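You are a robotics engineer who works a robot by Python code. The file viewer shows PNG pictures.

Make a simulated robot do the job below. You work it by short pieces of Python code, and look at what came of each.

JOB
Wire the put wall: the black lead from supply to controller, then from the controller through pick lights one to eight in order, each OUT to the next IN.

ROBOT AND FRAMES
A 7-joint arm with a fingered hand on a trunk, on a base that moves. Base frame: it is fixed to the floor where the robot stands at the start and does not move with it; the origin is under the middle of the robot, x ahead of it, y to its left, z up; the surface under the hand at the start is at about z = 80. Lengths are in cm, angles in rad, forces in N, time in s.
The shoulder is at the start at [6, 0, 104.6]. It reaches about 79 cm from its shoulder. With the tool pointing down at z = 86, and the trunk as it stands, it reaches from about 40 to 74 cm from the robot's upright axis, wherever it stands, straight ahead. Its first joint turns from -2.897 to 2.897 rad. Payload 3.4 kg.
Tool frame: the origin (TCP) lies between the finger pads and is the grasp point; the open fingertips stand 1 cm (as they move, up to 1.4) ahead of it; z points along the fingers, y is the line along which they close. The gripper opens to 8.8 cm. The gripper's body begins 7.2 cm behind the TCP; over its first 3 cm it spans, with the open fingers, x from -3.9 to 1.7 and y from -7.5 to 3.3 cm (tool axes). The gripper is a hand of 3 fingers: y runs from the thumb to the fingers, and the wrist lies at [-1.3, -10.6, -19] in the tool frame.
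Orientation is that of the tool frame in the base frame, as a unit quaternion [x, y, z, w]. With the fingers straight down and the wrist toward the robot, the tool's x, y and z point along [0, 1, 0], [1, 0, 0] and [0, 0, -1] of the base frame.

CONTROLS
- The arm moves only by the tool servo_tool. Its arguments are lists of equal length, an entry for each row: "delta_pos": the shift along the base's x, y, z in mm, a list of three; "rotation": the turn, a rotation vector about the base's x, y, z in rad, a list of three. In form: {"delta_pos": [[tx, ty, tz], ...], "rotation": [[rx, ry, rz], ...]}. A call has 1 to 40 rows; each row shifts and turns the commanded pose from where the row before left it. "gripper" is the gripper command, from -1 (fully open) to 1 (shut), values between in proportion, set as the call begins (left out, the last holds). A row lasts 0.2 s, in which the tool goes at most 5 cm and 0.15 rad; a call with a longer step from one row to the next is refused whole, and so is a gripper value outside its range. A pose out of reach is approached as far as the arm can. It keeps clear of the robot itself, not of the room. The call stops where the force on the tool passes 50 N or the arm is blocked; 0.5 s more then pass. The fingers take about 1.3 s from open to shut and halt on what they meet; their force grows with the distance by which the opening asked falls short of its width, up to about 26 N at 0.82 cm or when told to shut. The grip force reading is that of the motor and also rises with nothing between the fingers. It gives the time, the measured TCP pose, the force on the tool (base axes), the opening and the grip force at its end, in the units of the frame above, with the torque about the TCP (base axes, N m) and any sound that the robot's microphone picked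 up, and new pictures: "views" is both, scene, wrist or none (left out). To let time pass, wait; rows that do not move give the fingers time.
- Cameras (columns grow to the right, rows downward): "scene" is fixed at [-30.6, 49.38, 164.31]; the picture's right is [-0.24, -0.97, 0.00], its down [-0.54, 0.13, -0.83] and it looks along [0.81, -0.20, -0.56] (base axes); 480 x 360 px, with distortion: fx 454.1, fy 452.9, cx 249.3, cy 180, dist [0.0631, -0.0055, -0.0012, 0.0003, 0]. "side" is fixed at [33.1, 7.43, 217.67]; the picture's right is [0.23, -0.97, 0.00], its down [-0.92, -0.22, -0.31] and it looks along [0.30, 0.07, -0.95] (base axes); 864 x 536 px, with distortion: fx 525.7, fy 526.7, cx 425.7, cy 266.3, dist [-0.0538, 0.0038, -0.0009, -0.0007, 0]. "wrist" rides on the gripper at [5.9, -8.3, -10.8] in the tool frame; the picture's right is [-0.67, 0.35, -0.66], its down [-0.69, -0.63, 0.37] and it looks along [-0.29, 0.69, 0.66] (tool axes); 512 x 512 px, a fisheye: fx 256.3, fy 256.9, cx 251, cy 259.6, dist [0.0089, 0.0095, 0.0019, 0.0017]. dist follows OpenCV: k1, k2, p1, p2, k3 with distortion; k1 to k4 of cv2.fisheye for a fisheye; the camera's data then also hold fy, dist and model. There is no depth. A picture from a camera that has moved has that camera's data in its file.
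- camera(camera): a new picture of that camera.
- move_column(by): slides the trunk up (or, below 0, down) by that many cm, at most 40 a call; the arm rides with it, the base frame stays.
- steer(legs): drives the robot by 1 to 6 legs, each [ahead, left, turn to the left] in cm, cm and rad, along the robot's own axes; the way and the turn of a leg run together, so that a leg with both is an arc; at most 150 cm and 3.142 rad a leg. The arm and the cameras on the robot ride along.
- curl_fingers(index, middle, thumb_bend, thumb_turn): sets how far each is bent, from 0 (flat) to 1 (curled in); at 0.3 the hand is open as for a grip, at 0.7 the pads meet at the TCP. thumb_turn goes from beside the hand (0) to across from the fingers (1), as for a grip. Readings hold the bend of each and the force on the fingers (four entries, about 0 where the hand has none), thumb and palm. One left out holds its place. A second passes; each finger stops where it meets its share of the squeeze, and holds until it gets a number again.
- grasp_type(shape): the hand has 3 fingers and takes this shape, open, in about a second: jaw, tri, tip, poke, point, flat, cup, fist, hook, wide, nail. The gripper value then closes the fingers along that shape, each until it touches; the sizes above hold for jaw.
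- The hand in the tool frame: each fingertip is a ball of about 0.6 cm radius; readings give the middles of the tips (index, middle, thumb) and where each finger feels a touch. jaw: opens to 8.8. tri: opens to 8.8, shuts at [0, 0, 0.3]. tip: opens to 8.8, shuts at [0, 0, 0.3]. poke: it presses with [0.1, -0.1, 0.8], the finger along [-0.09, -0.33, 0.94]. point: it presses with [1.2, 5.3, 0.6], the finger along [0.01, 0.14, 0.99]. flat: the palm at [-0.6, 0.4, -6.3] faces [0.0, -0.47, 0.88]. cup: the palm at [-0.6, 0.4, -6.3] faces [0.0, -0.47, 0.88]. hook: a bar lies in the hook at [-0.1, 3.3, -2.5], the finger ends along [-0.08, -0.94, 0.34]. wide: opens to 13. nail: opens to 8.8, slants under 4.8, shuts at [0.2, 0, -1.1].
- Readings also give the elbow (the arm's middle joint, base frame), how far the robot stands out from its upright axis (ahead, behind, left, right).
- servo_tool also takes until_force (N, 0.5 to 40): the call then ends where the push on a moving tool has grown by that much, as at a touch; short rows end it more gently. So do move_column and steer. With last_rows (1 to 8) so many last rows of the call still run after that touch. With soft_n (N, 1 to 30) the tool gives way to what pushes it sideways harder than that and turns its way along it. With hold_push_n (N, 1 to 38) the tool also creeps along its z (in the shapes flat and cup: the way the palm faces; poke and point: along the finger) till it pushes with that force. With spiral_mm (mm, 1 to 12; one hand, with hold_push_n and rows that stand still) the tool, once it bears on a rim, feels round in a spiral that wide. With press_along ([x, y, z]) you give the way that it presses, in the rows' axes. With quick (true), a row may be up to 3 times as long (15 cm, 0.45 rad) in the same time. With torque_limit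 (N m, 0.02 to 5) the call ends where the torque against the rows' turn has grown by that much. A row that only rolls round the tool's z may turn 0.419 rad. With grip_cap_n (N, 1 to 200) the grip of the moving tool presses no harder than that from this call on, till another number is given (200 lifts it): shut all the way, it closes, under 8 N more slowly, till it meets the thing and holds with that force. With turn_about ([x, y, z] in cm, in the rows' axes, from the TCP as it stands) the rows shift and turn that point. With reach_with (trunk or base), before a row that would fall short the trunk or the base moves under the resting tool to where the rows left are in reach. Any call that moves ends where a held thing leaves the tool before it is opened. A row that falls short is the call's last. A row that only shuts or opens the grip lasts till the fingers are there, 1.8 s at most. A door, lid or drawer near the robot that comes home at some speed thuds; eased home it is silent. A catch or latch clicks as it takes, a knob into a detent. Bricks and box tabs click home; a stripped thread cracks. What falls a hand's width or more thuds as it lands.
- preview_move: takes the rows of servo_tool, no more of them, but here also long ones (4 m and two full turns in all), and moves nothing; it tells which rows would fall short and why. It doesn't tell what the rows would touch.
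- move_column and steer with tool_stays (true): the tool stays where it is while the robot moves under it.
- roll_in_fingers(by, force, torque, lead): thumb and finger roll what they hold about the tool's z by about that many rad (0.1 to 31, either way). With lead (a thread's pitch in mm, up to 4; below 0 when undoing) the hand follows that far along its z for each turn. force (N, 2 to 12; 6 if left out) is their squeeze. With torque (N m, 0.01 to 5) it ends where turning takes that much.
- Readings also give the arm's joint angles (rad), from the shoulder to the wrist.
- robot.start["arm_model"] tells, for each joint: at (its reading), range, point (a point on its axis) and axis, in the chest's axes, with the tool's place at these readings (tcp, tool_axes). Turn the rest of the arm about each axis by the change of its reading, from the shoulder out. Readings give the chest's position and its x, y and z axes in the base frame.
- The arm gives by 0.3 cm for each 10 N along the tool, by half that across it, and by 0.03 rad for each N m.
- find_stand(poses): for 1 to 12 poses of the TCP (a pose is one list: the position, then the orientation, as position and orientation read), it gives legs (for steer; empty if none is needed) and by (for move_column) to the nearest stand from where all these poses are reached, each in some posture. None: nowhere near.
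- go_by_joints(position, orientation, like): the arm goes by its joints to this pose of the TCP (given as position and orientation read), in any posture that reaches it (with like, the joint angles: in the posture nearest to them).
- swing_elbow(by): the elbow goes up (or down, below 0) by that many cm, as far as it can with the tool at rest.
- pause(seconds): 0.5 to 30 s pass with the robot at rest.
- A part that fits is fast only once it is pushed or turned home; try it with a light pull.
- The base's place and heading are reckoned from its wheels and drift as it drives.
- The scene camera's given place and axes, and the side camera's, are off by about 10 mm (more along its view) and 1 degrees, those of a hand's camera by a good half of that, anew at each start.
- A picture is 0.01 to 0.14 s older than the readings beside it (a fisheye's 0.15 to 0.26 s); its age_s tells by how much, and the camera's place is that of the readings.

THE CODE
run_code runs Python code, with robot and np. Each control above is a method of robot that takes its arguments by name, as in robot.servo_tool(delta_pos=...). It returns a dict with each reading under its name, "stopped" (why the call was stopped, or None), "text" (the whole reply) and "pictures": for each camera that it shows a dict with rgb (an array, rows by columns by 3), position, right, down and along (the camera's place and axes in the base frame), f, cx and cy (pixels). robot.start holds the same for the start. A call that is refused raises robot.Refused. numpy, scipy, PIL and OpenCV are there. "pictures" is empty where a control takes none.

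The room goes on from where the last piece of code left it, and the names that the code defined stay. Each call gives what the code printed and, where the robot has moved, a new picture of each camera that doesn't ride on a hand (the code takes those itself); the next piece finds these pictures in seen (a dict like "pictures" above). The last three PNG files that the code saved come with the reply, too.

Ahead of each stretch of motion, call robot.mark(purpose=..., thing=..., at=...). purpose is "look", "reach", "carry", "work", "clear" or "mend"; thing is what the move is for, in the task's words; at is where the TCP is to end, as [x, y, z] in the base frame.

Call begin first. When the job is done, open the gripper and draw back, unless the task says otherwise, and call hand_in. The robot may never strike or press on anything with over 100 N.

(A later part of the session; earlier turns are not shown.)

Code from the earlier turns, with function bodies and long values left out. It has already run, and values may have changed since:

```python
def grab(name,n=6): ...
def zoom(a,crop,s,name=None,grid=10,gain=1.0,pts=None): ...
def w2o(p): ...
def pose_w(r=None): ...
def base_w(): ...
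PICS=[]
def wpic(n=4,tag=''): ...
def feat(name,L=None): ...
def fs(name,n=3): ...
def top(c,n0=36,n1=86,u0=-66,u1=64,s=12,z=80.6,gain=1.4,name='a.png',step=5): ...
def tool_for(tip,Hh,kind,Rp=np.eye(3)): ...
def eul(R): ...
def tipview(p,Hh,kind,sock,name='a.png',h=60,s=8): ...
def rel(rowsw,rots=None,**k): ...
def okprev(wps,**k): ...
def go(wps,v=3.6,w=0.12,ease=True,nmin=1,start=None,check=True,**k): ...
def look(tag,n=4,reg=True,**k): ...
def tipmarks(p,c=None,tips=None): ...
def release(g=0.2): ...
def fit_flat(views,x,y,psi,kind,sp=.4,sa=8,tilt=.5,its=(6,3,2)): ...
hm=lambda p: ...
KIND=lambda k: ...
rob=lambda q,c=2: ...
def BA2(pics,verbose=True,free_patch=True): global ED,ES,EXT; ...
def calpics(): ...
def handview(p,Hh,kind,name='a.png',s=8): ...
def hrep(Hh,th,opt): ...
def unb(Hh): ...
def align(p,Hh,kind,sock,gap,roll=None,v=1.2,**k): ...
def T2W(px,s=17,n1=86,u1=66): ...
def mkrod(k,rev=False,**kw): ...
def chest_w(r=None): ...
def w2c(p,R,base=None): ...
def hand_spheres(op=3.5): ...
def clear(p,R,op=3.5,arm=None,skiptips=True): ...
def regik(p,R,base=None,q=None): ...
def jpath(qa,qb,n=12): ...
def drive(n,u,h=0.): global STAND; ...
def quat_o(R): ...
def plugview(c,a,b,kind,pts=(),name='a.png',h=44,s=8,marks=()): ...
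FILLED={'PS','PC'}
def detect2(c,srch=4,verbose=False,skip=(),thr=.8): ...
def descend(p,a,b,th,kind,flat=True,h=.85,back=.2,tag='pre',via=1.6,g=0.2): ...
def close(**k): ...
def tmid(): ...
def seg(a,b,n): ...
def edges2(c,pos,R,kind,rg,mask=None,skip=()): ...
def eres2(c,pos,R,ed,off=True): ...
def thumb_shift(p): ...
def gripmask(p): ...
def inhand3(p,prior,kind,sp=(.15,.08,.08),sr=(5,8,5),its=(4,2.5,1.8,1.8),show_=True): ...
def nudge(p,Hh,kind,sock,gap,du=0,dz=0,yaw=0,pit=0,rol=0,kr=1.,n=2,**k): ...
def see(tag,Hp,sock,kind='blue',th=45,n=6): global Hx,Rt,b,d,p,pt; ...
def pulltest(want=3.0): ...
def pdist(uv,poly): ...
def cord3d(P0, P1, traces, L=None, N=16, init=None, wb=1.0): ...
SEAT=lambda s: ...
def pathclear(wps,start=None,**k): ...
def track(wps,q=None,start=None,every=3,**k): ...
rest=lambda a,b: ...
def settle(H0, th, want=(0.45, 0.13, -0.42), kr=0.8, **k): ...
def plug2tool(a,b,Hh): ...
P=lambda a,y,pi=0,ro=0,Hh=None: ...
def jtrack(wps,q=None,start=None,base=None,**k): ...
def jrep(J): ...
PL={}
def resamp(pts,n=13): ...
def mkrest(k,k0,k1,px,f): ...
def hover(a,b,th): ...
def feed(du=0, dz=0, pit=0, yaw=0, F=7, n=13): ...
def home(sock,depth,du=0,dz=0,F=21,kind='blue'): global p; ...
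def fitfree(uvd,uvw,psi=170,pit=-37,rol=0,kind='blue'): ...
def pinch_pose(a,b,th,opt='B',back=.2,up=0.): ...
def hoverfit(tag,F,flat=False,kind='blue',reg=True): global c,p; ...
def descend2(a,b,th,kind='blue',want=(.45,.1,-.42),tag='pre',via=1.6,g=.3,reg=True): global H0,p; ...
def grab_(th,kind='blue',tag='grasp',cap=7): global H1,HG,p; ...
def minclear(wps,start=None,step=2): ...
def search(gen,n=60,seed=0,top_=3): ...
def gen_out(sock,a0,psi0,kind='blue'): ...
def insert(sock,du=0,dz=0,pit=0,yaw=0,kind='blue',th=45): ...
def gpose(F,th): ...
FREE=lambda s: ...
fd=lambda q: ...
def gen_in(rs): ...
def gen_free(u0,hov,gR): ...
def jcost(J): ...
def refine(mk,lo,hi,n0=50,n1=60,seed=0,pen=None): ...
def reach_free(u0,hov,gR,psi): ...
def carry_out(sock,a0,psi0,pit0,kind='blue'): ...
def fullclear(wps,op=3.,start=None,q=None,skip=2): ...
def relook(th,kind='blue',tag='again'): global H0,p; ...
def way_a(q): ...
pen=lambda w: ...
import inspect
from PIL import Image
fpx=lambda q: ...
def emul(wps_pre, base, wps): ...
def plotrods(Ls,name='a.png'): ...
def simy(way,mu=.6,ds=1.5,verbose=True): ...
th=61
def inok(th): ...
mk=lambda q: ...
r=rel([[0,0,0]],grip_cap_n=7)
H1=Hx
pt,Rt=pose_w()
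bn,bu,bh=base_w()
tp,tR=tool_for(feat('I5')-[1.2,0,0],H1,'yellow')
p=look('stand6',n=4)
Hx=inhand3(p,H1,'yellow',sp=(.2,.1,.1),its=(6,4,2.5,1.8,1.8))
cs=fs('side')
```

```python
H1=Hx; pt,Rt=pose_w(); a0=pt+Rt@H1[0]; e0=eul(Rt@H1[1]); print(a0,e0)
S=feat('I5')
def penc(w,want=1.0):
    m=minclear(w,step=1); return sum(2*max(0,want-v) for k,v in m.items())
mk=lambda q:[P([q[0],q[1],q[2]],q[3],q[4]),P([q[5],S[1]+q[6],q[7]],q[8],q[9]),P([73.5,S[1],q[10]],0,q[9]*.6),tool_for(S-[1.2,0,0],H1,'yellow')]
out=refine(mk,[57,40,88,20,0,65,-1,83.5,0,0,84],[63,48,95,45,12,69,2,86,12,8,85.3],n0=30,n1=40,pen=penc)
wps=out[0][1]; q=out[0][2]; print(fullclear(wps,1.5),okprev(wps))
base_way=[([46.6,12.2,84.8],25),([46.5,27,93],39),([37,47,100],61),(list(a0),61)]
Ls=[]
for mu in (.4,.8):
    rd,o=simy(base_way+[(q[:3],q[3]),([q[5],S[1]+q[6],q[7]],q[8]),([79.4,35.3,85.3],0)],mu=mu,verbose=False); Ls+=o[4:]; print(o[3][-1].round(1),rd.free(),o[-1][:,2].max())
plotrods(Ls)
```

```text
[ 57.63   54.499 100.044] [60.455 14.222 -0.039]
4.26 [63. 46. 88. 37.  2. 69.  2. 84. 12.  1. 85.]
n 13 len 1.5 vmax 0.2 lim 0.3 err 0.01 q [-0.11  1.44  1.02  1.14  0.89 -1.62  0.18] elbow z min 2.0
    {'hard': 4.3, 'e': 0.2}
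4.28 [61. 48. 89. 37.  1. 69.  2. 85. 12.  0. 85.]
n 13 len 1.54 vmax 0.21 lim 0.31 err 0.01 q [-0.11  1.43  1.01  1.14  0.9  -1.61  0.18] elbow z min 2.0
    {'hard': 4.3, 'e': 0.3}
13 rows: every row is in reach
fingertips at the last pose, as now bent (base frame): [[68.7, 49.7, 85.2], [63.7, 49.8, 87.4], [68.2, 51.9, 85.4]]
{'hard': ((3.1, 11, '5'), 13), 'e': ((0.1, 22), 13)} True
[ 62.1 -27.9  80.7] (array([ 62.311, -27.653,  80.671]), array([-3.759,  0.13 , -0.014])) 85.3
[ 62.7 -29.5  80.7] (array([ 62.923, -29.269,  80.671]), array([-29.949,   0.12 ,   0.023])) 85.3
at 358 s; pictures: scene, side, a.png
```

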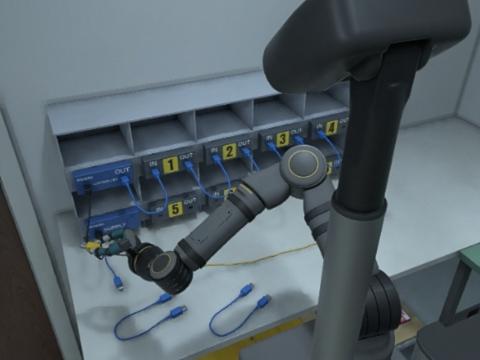

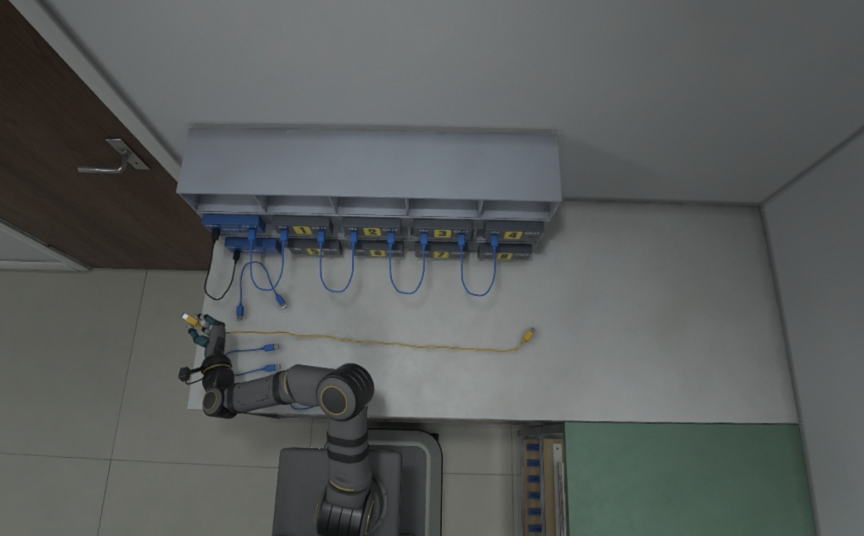

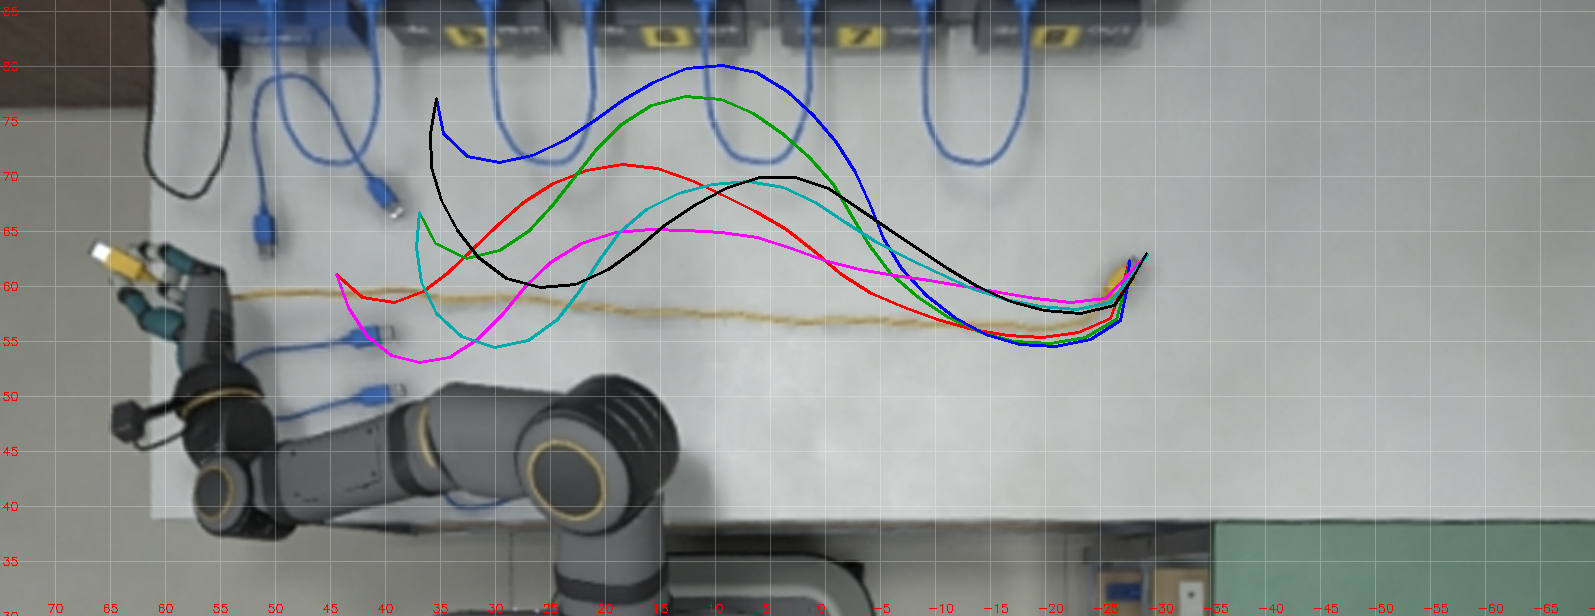

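```python
wps=mk([61.5,45,89.5,34,4,68,1.5,84.6,10,3,84.8]); jrep(jtrack(wps,v=2.4)); print(fullclear(wps,1.5))
go(wps,v=2.4,grip_cap_n=9)
see('I5 front',H1,'I5','yellow',th,n=4)
```

```text
n 17 len 1.61 vmax 0.16 lim 0.27 err 0.0 q [-0.1   1.44  1.02  1.14  0.88 -1.62  0.18] elbow z min 2.0
{'hard': ((3.1, 11, '5'), 13), 'e': ((0.1, 22), 13)}
t 361.9 stop None W [76.74 35.1  85.55] F [-0.6  0.8 -0.5] open 1.04 9.1 q [-0.11  1.43  1.01  1.14  0.9  -1.61  0.18] chest 104.24
    {'touch': [[0.09, 0.67, 0.36], None, [0.14, -0.86, 0.26]], "joints allow a turn about the tool's z of": [3.316, -6.283]}
   err [0.1  0.05 0.09] [-0.16 -0.07  0.08]
stand 6 [0.203 0.221 0.763] change [ 0.003  0.202 -0.134] sd [0.002 0.127 0.125] cost 13.3
   I5 front [-0.041  0.035 -0.021 -0.     0.    -0.004] {'o1': 0.3, 'L5': 0.1, 'i5': 0.4, 'o5': 0.2, 'I5': 0.5, 'O5': 0.2, 'L6': 0.1, 'i6': 0.2, 'o6': 0.3, 'I6': 0.3, 'O6': 0.3, 'L7': 0.1}
in hand: change [-0.01  0.03 -0.  ] [-0.6 -3.4 -0.4] sd [0.04 0.04 0.05] [1.1 0.9 1. ] {'ft': 8, 'nt': 5, 'nb': 0, 'Ft': 9, 'Fn': 5, 'Rf': 4, 'Rt': 5, 'Nf': 1, 'Nn': 5, 'NF': 0} rms 0.19 thumb (array([-2.25,  0.25]), 0.9774619936943054)
  plug in hand: centre [ 0.53  0.14 -0.3 ] ypr [ 0.2  5.1 -1.9]
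tip - socket [-1.22 -0.01  0.01] plug ypr [-0.7  3.5 -0.8] | tool seen - read [-0.16  0.14 -0.1 ]
[[0.02, 1.05, 0.34], [-0.73, -0.19, -4.91], [0.1, -1.33, 0.23]] [8.8, 0.0, 0.1, 0.0, 8.9, 0.0]
at 362 s; pictures: scene, side, a.png
```

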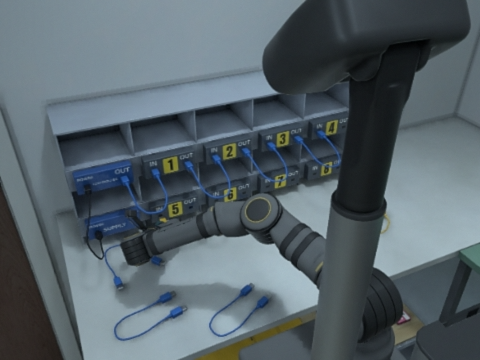

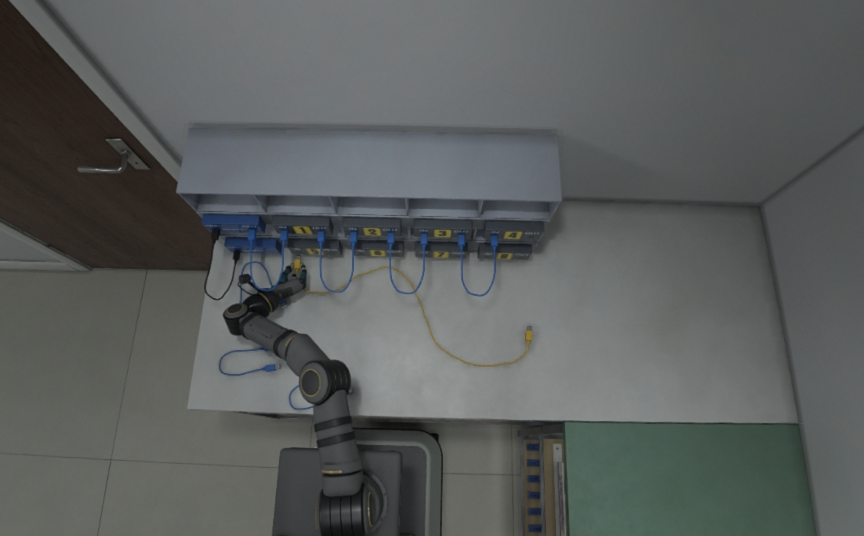

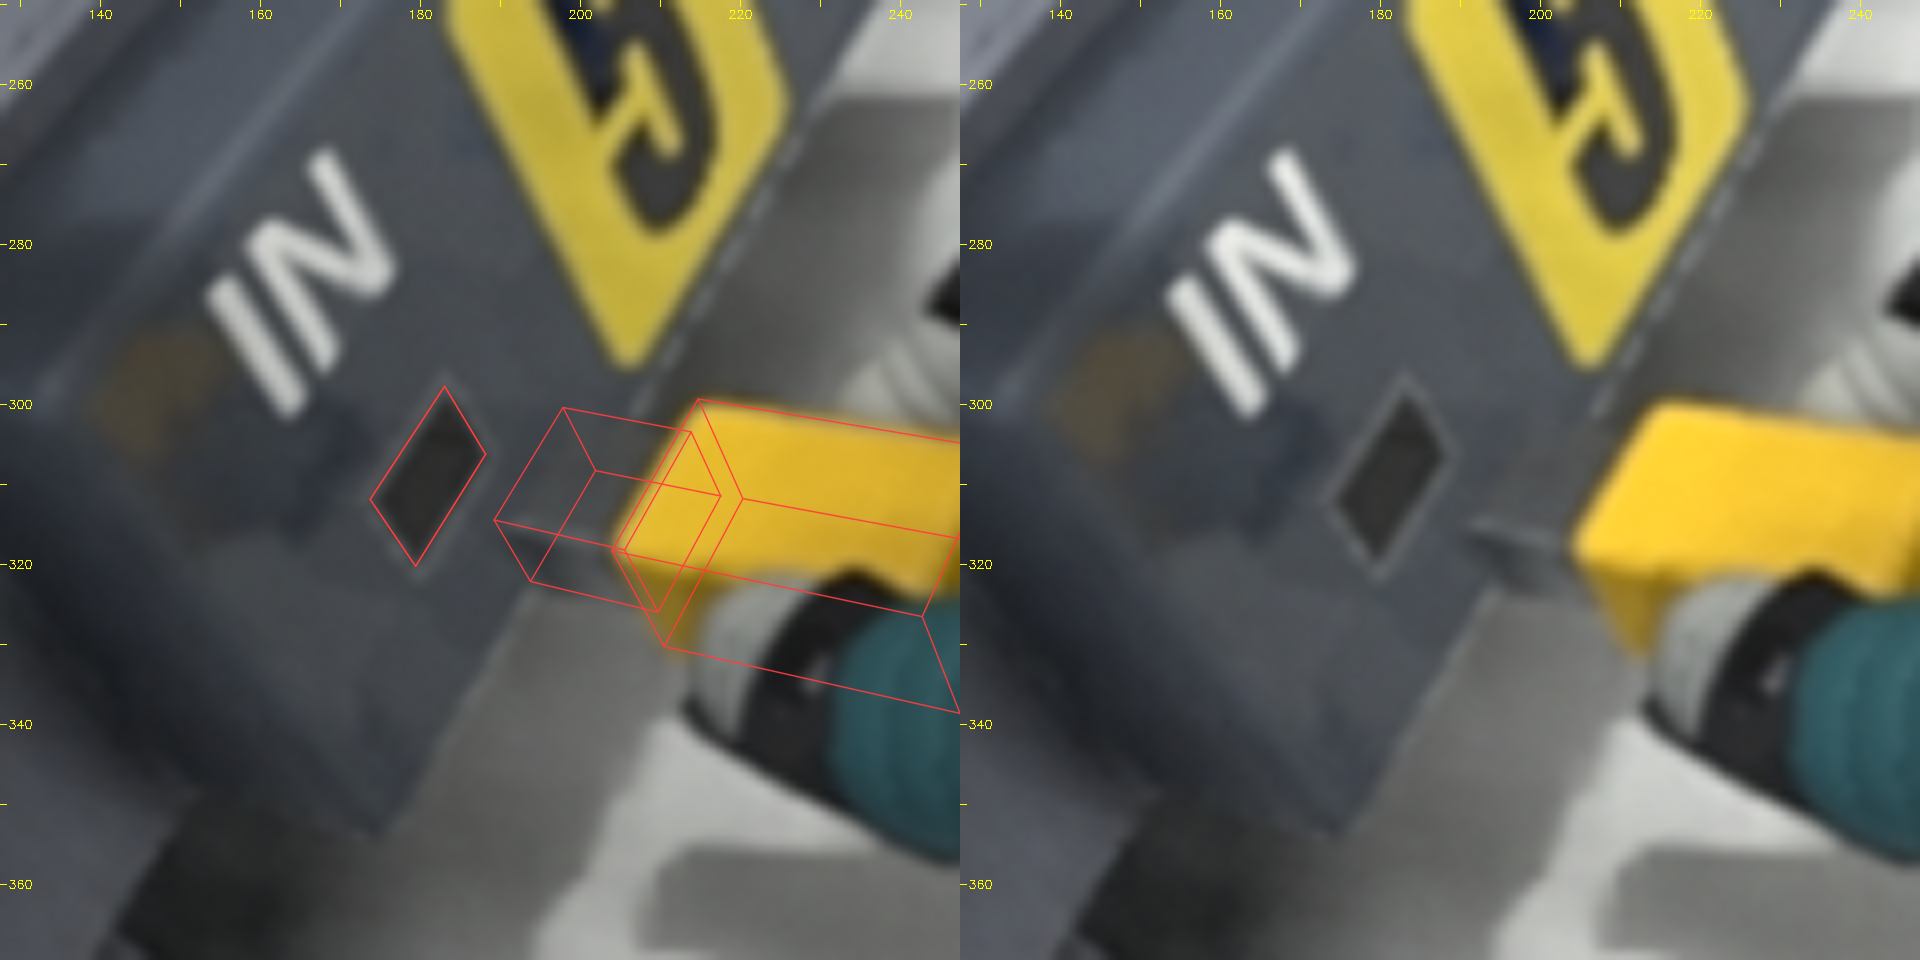

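```python
Hp=Hx
nudge(p,Hx,'yellow','I5',.3,du=-.05,dz=-.06,yaw=-1,pit=.8,n=3,kr=.9,grip_cap_n=10.5)
see('I5 near',Hx,'I5','yellow',th)
_=tipview(p,Hp,'yellow','I5',name=None)
Image.fromarray(zoom(np.clip((p['flt']-30)*3,0,255),(170,280,250,345),16)).save('b.png')
```

```text
nudge [ 0.92 -0.03  0.05] [ 0.7  2.4 -0.3]
t 363.0 stop None W [77.41 35.1  85.57] F [-0.7  1.1 -0.1] open 1.02 10.1 q [-0.12  1.44  1.03  1.07  0.93 -1.58  0.11] chest 104.24
    {'touch': [[-0.06, 0.73, 0.38], None, [0.01, -0.93, 0.26]], "joints allow a turn about the tool's z of": [3.316, -6.283]}
stand 6 [0.201 0.153 0.903] change [-0.002 -0.068  0.14 ] sd [0.002 0.104 0.108] cost 26.3
   I5 near [-0.082 -0.01   0.002  0.001 -0.007  0.005] {'o1': 0.3, 'i2': 0.9, 'L5': 0.6, 'i5': 0.3, 'o5': 0.2, 'I5': 0.5, 'O5': 0.6, 'L6': 0.2, 'i6': 0.4, 'o6': 0.2, 'I6': 0.4, 'O6': 0.2, 'L7': 0.2}
in hand: change [-0.08  0.04 -0.  ] [-0.8  1.3  1.7] sd [0.03 0.04 0.05] [1.1 0.7 0.9] {'ft': 8, 'nt': 5, 'nb': 0, 'Ft': 9, 'Fn': 5, 'Rf': 4, 'Rt': 5, 'Nf': 0, 'Nn': 5, 'NF': 6} rms 0.24 thumb (array([-0.75,  0.75]), 0.9792867302894592)
  plug in hand: centre [ 0.46  0.15 -0.31] ypr [ 1.8  3.7 -2.9]
tip - socket [-0.38  0.06 -0.05] plug ypr [ 1.1  0.2 -0.6] | tool seen - read [ 0.05  0.05 -0.02]
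[[0.05, 0.98, 0.37], [-0.73, -0.19, -4.91], [-0.01, -1.29, 0.23]] [9.7, 0.0, 0.0, 0.0, 9.8, 0.0]
tip - socket [-0.31 -0.03  0.01] plug ypr [-0.5  1.5  0.3] | tool seen - read [ 0.05  0.05 -0.02]
at 363 s; pictures: scene, side, a.png, b.png
```

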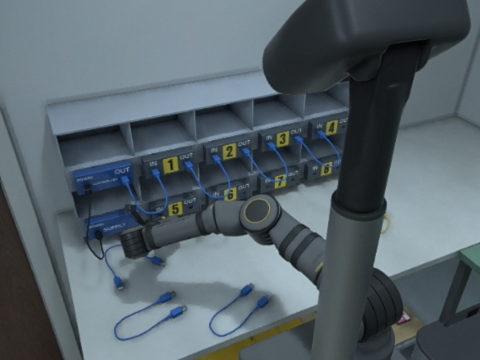

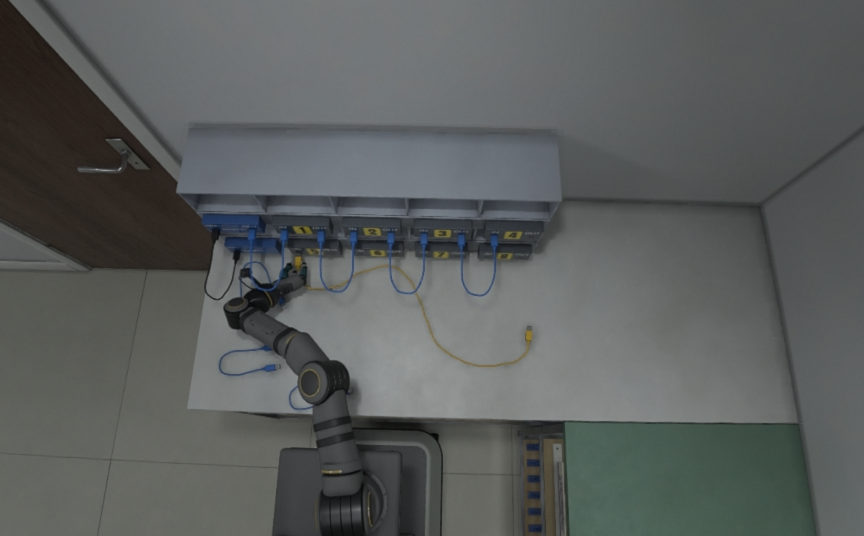

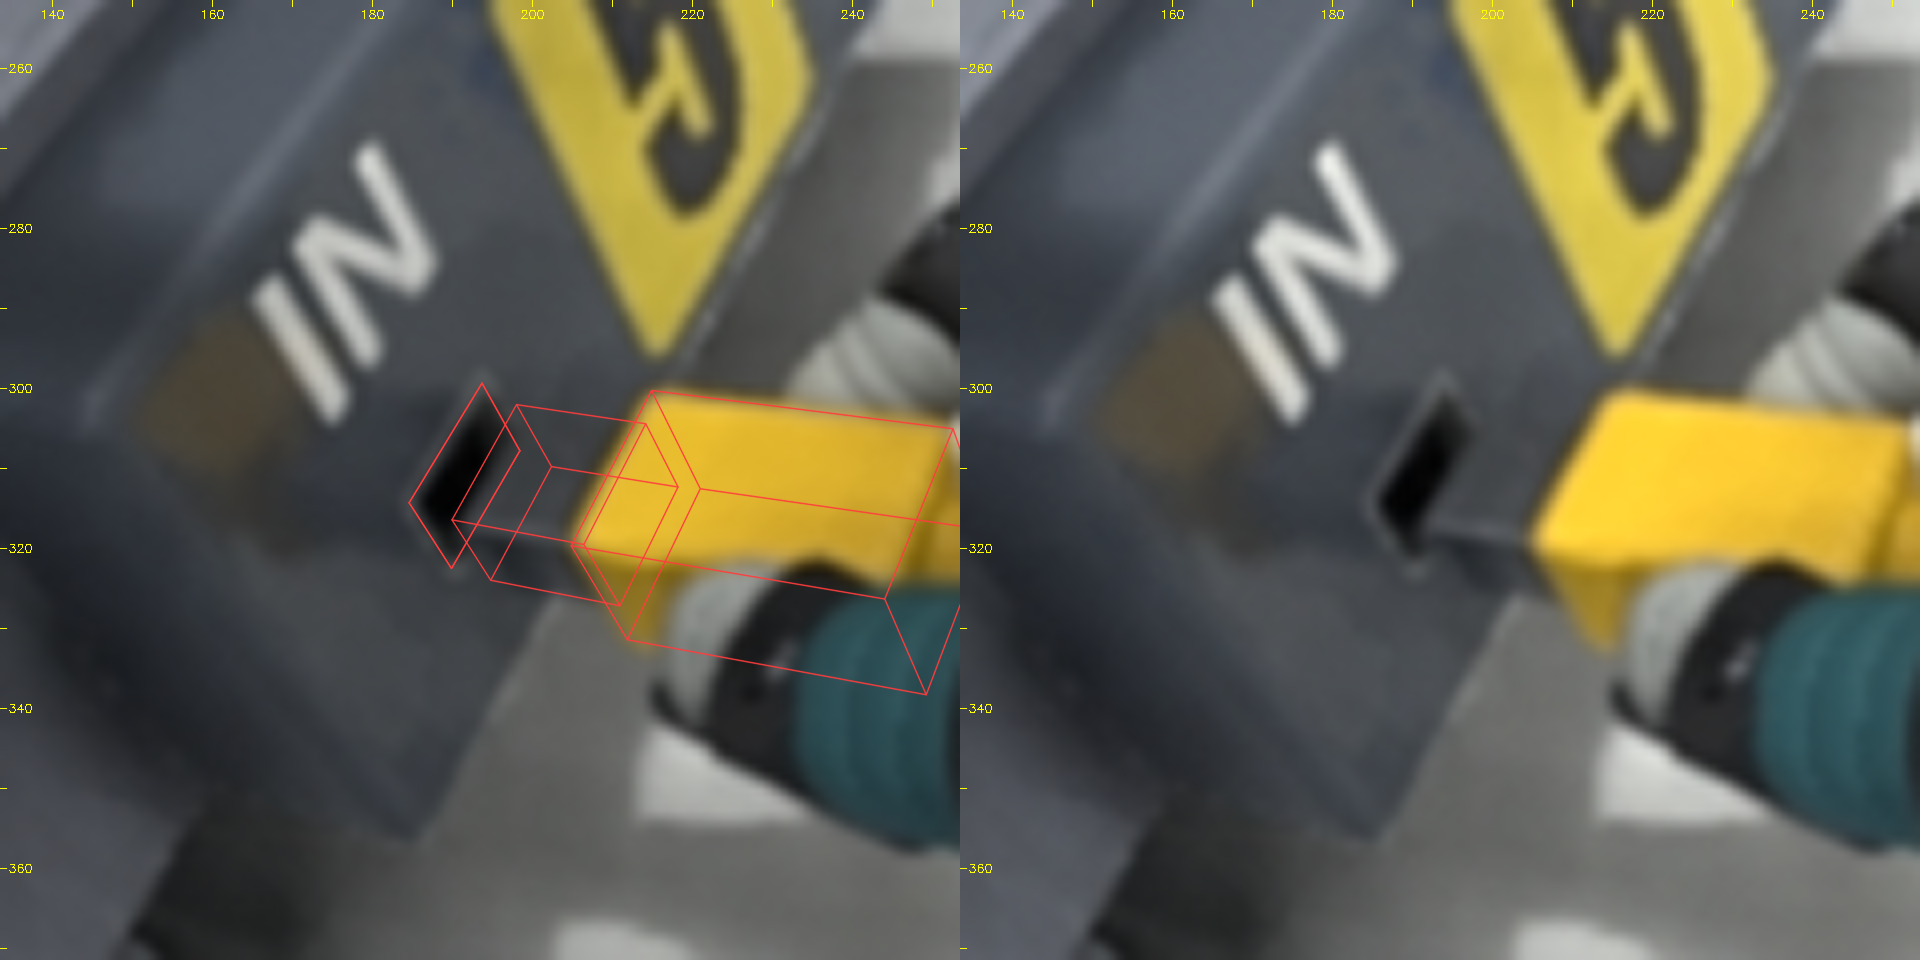

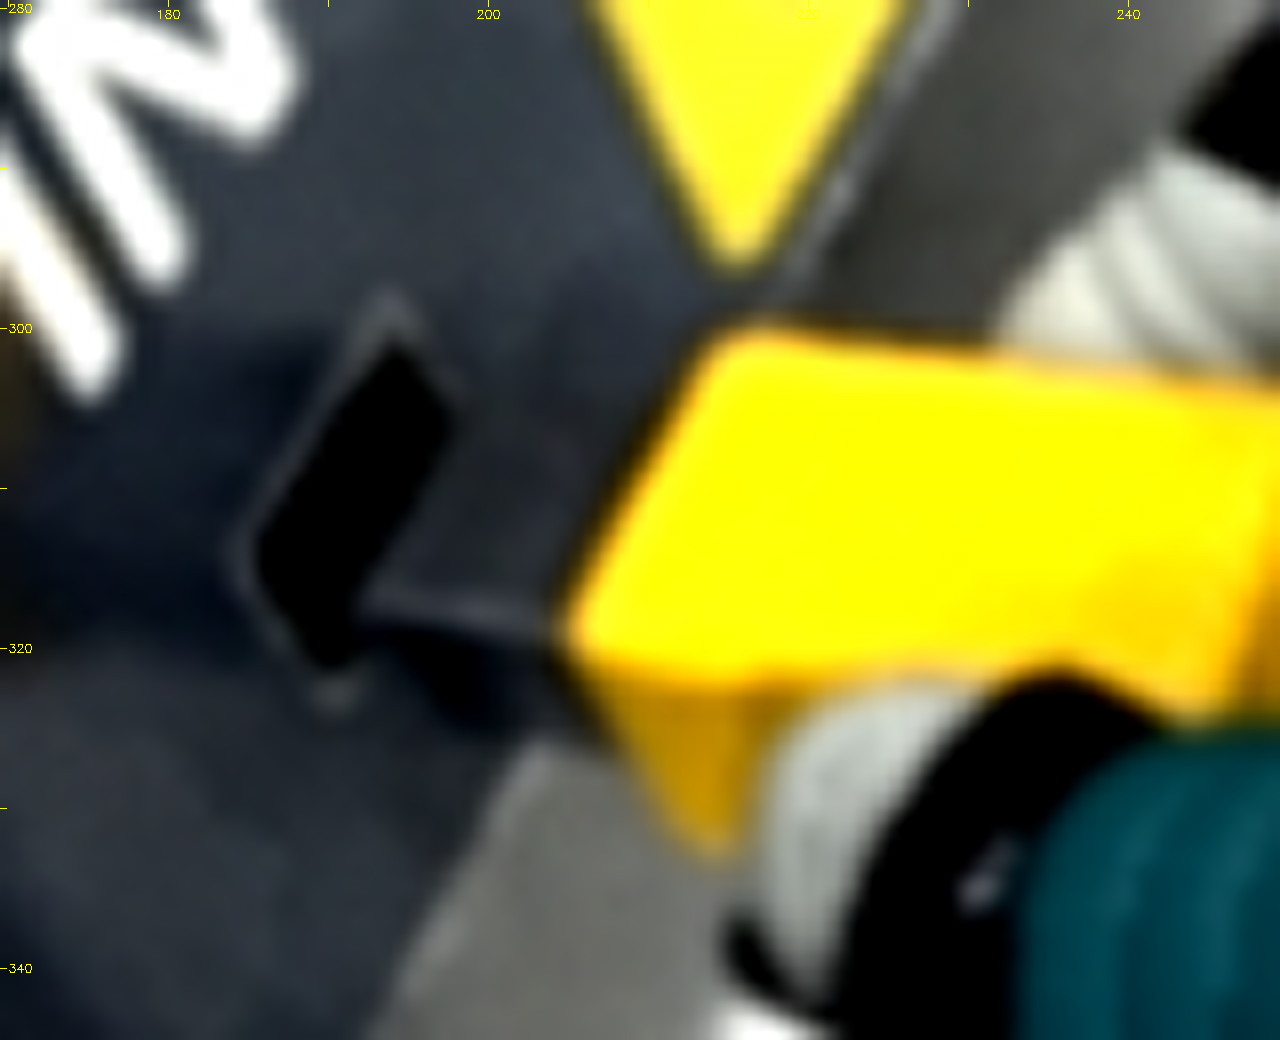

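```python
robot.mark(purpose='work',thing='yellow plug into light five IN',at=[float(v) for v in w2o(pose_w()[0]+[1.55,0,0])])
ok=insert('I5',du=-.10,dz=.0,pit=0,yaw=-1.2,kind='yellow',th=th); print(ok,FILLED)
```

```text
t 366.2 stop stopped in row 14: the force on the tool changed by as much as was asked; the commanded pose now lies on the row's line, as far along as the tool got W [78.35 35.01 85.61] F [-2.   0.5  1. ] open 1.09 10.9 q [-0.16  1.46  1.02  0.97  0.93 -1.57  0.08] chest 104.24
    {'touch': [[-0.04, 0.74, 0.26], None, [-0.02, -0.93, 0.21]], "joints allow a turn about the tool's z of": [3.316, -6.283], 'stopped in row 14': "the force on the tool changed by as much as was asked; the commanded pose now lies on the row's line, as far along as the tool got"}
stand 6 [0.201 0.131 0.885] change [ 0.    -0.022 -0.018] sd [0.002 0.091 0.097] cost 33.0
   I5 fed [ 0.071  0.014  0.012  0.003 -0.002 -0.   ] {'L5': 1.9, 'i5': 0.2, 'o5': 0.2, 'L6': 0.4, 'i6': 0.4, 'o6': 0.3, 'I6': 0.6, 'L7': 0.1}
in hand: change [-0.14  0.03  0.02] [ 0.4 -2.5  4.5] sd [0.03 0.03 0.05] [1.3 0.9 1.2] {'ft': 7, 'nt': 3, 'nb': 0, 'Ft': 9, 'Fn': 5, 'Rf': 4, 'Rt': 6, 'Nf': 0, 'Nn': 3, 'NF': 0} rms 0.17 thumb (array([-0.25,  1.75]), 0.9768047332763672)
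  plug in hand: centre [ 0.4   0.14 -0.29] ypr [ 6.5  6.  -2.9]
tip - socket [0.71 0.03 0.09] plug ypr [ 4.3  2.3 -0.3] | tool seen - read [ 0.18  0.01 -0.04]
[[0.05, 0.98, 0.37], [-0.73, -0.19, -4.91], [-0.01, -1.29, 0.23]] [10.0, 0.1, 0.0, 0.0, 11.1, 0.0]
t 369.0 stop None W [79.43 35.19 85.7 ] F [-20.9   0.1   2.2] open 0.86 26.0 q [-0.2   1.49  1.02  0.86  0.94 -1.53  0.03] chest 104.44
    {'touch': [[-0.03, 0.66, 0.26], None, [-0.38, -0.79, 0.22]], "joints allow a turn about the tool's z of": [3.316, -6.283], 'heard': 'snap'}
t 370.1 stop None W [79.1  35.13 85.63] F [1.1 2.  3.3] open 0.8 26.5 q [-0.18  1.48  1.02  0.92  0.94 -1.55  0.06] chest 104.25
    {'mean force': [0.06, 2.24, 2.72], 'touch': [[0.08, 0.62, 0.32], None, [-0.13, -0.85, 0.22]], "joints allow a turn about the tool's z of": [3.316, -6.283]}
PULL 1.26 [0.5 2.2 2.7] None
t 371.2 stop None W [79.05 35.1  85.6 ] F [4.4 1.2 1.3] open 0.8 25.9 q [-0.18  1.47  1.02  0.92  0.94 -1.55  0.06] chest 104.25
    {'mean force': [3.81, 2.46, 1.95], 'touch': [[0.11, 0.67, 0.31], None, [-0.07, -0.96, 0.22]], "joints allow a turn about the tool's z of": [3.316, -6.283]}
PULL 0.16 [4.2 1.6 2. ] None
stand 6 [0.202 0.102 0.887] change [ 0.    -0.029  0.002] sd [0.001 0.082 0.089] cost 41.2
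   I5 home [ 0.115 -0.081  0.002  0.002 -0.002  0.   ] {'L5': 1.6, 'i5': 0.4, 'o5': 0.2, 'L6': 0.3, 'i6': 0.4, 'o6': 0.3, 'I6': 0.7}
True {'O1', 'I2', 'O2', 'I5', 'OC', 'PC', 'O3', 'PS', 'I1', 'I3', 'I4'}
at 371 s; pictures: scene, side, b.png, a.png
```

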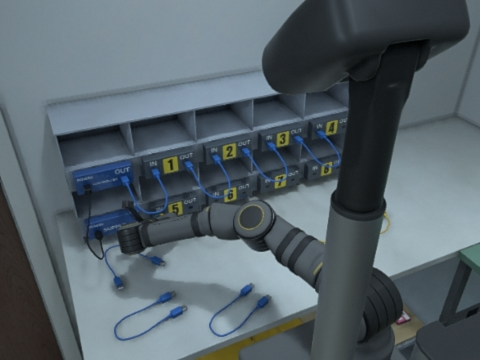

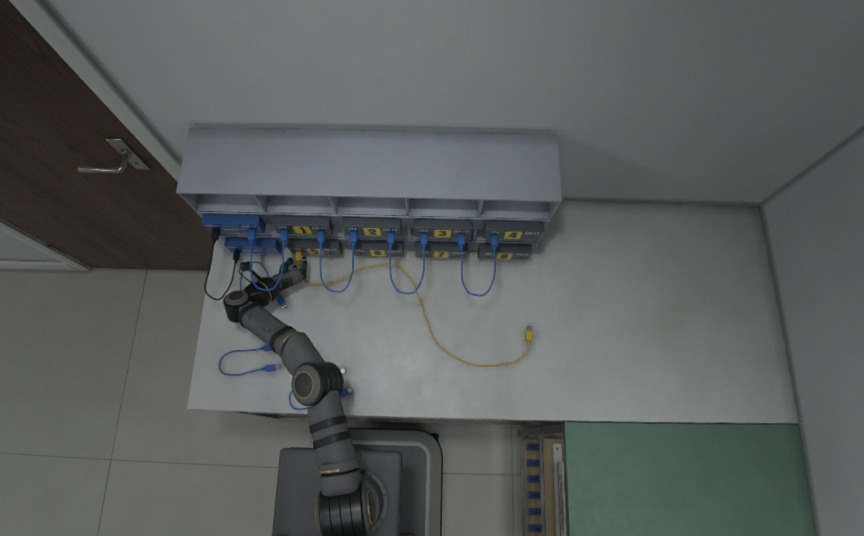

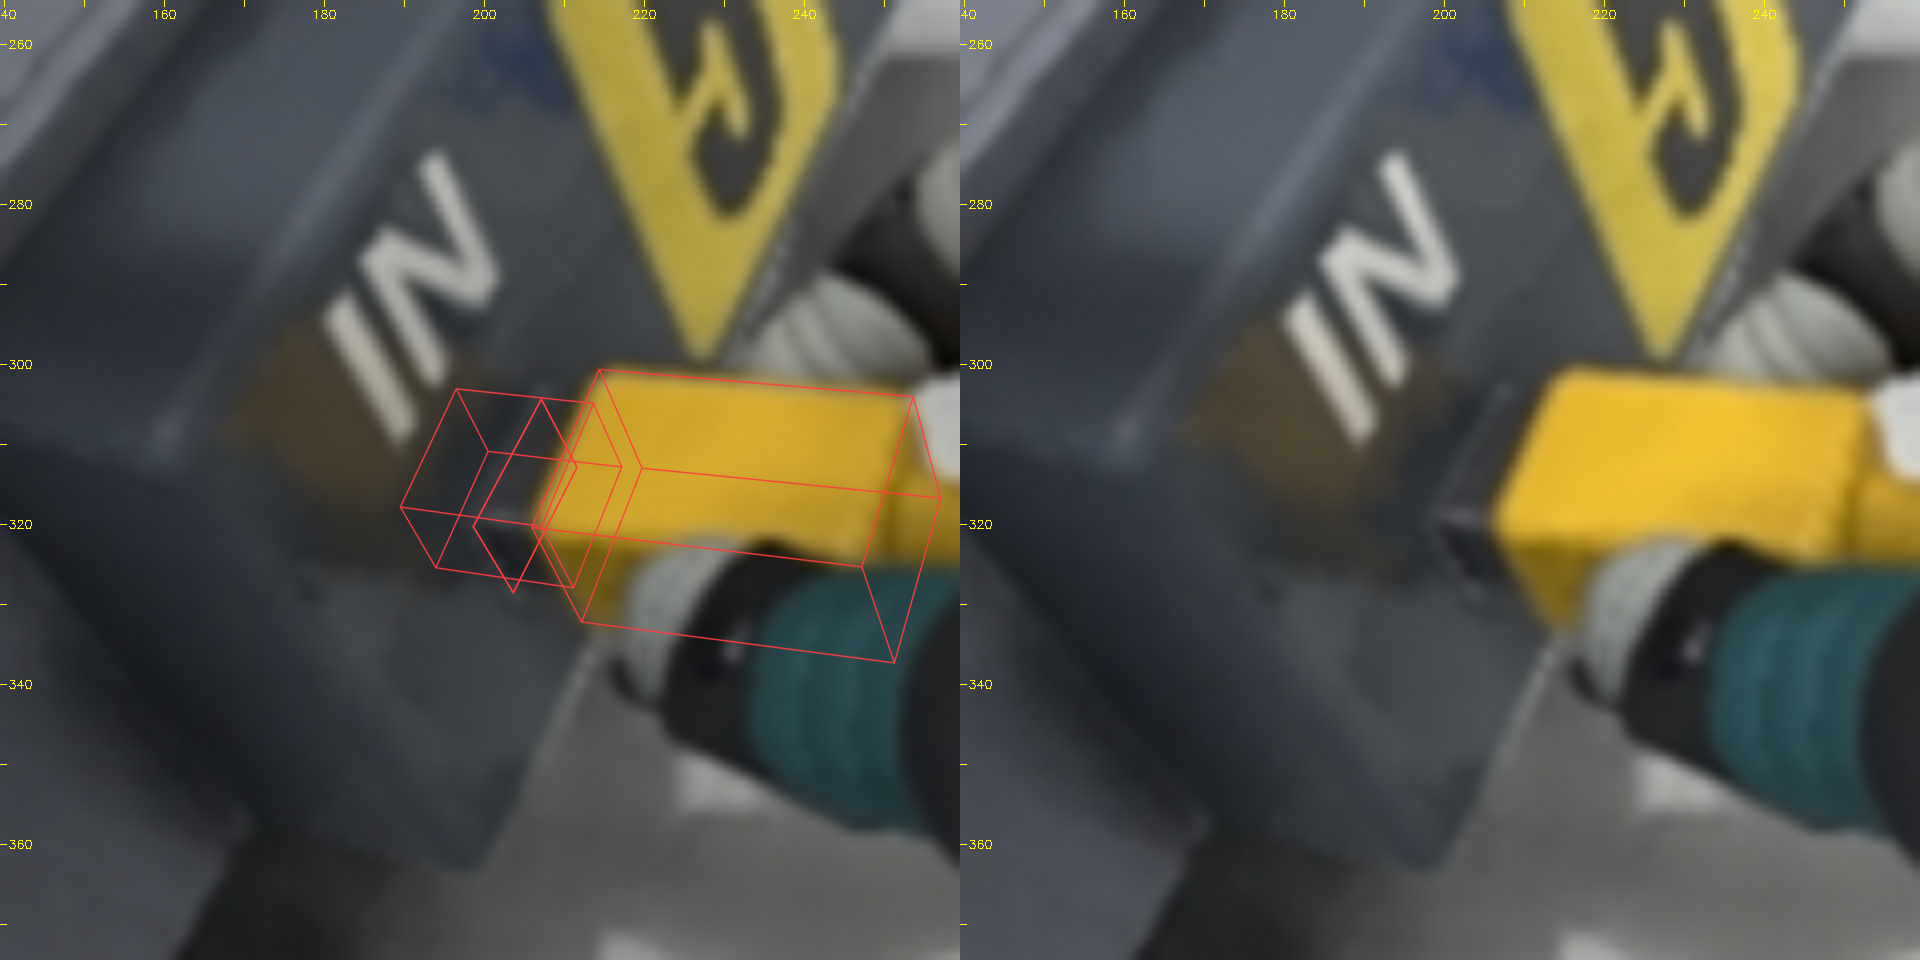

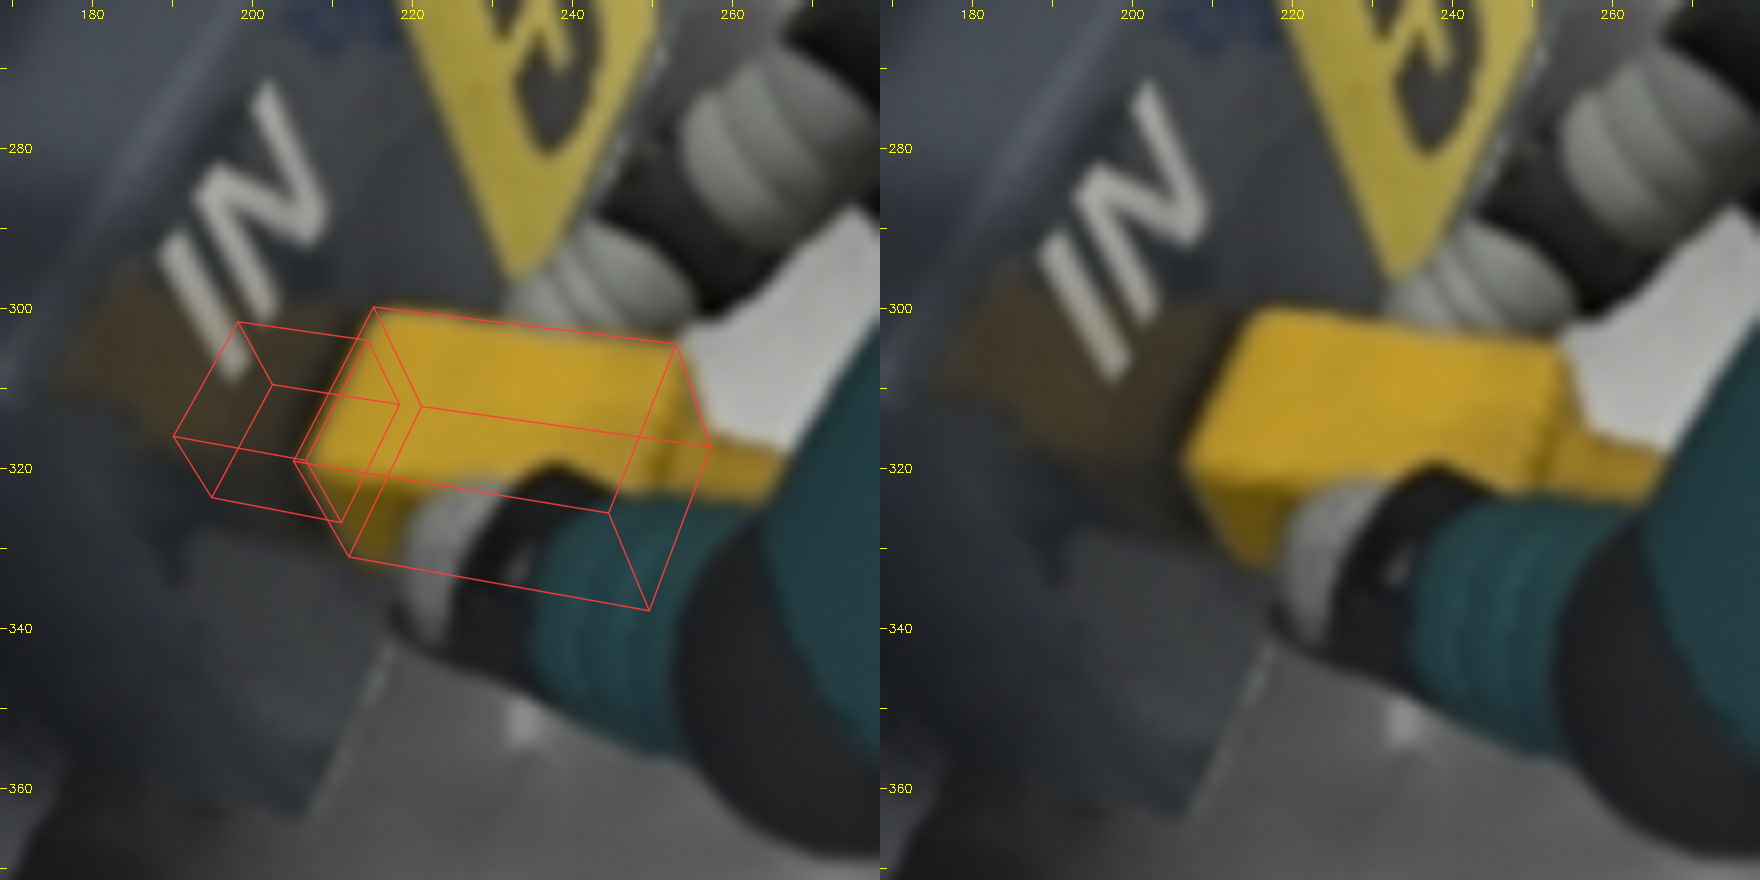

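```python
cs=fs('side',6); csc=fs('scene',6)
im=top(cs,44,86,-35,62,s=18,name='a.png')
Image.fromarray(zoom(p['flt'],(200,180,460,440),4,gain=1.5)).save('b.png')
a,b,eds,x,sd,rms=fit_flat([(cs,None)],60.5,-27,0,'yellow',sp=.8,sa=15,its=(4,3,2,1.5)); print(a.round(2),eul(b).round(1),sd.round(2),rms); plugview(cs,a,b,'yellow',eds[0][1],'c.png',h=22,s=14)
PL['y2']=(a,b)
```

```text
[ 60.34 -26.89  80.68] [-4.4 -0.   0.1] [0.05 0.03 0.06 0.5  0.5  2.45] 0.42382339554940973
at 371 s; pictures: a.png, b.png, c.png
```

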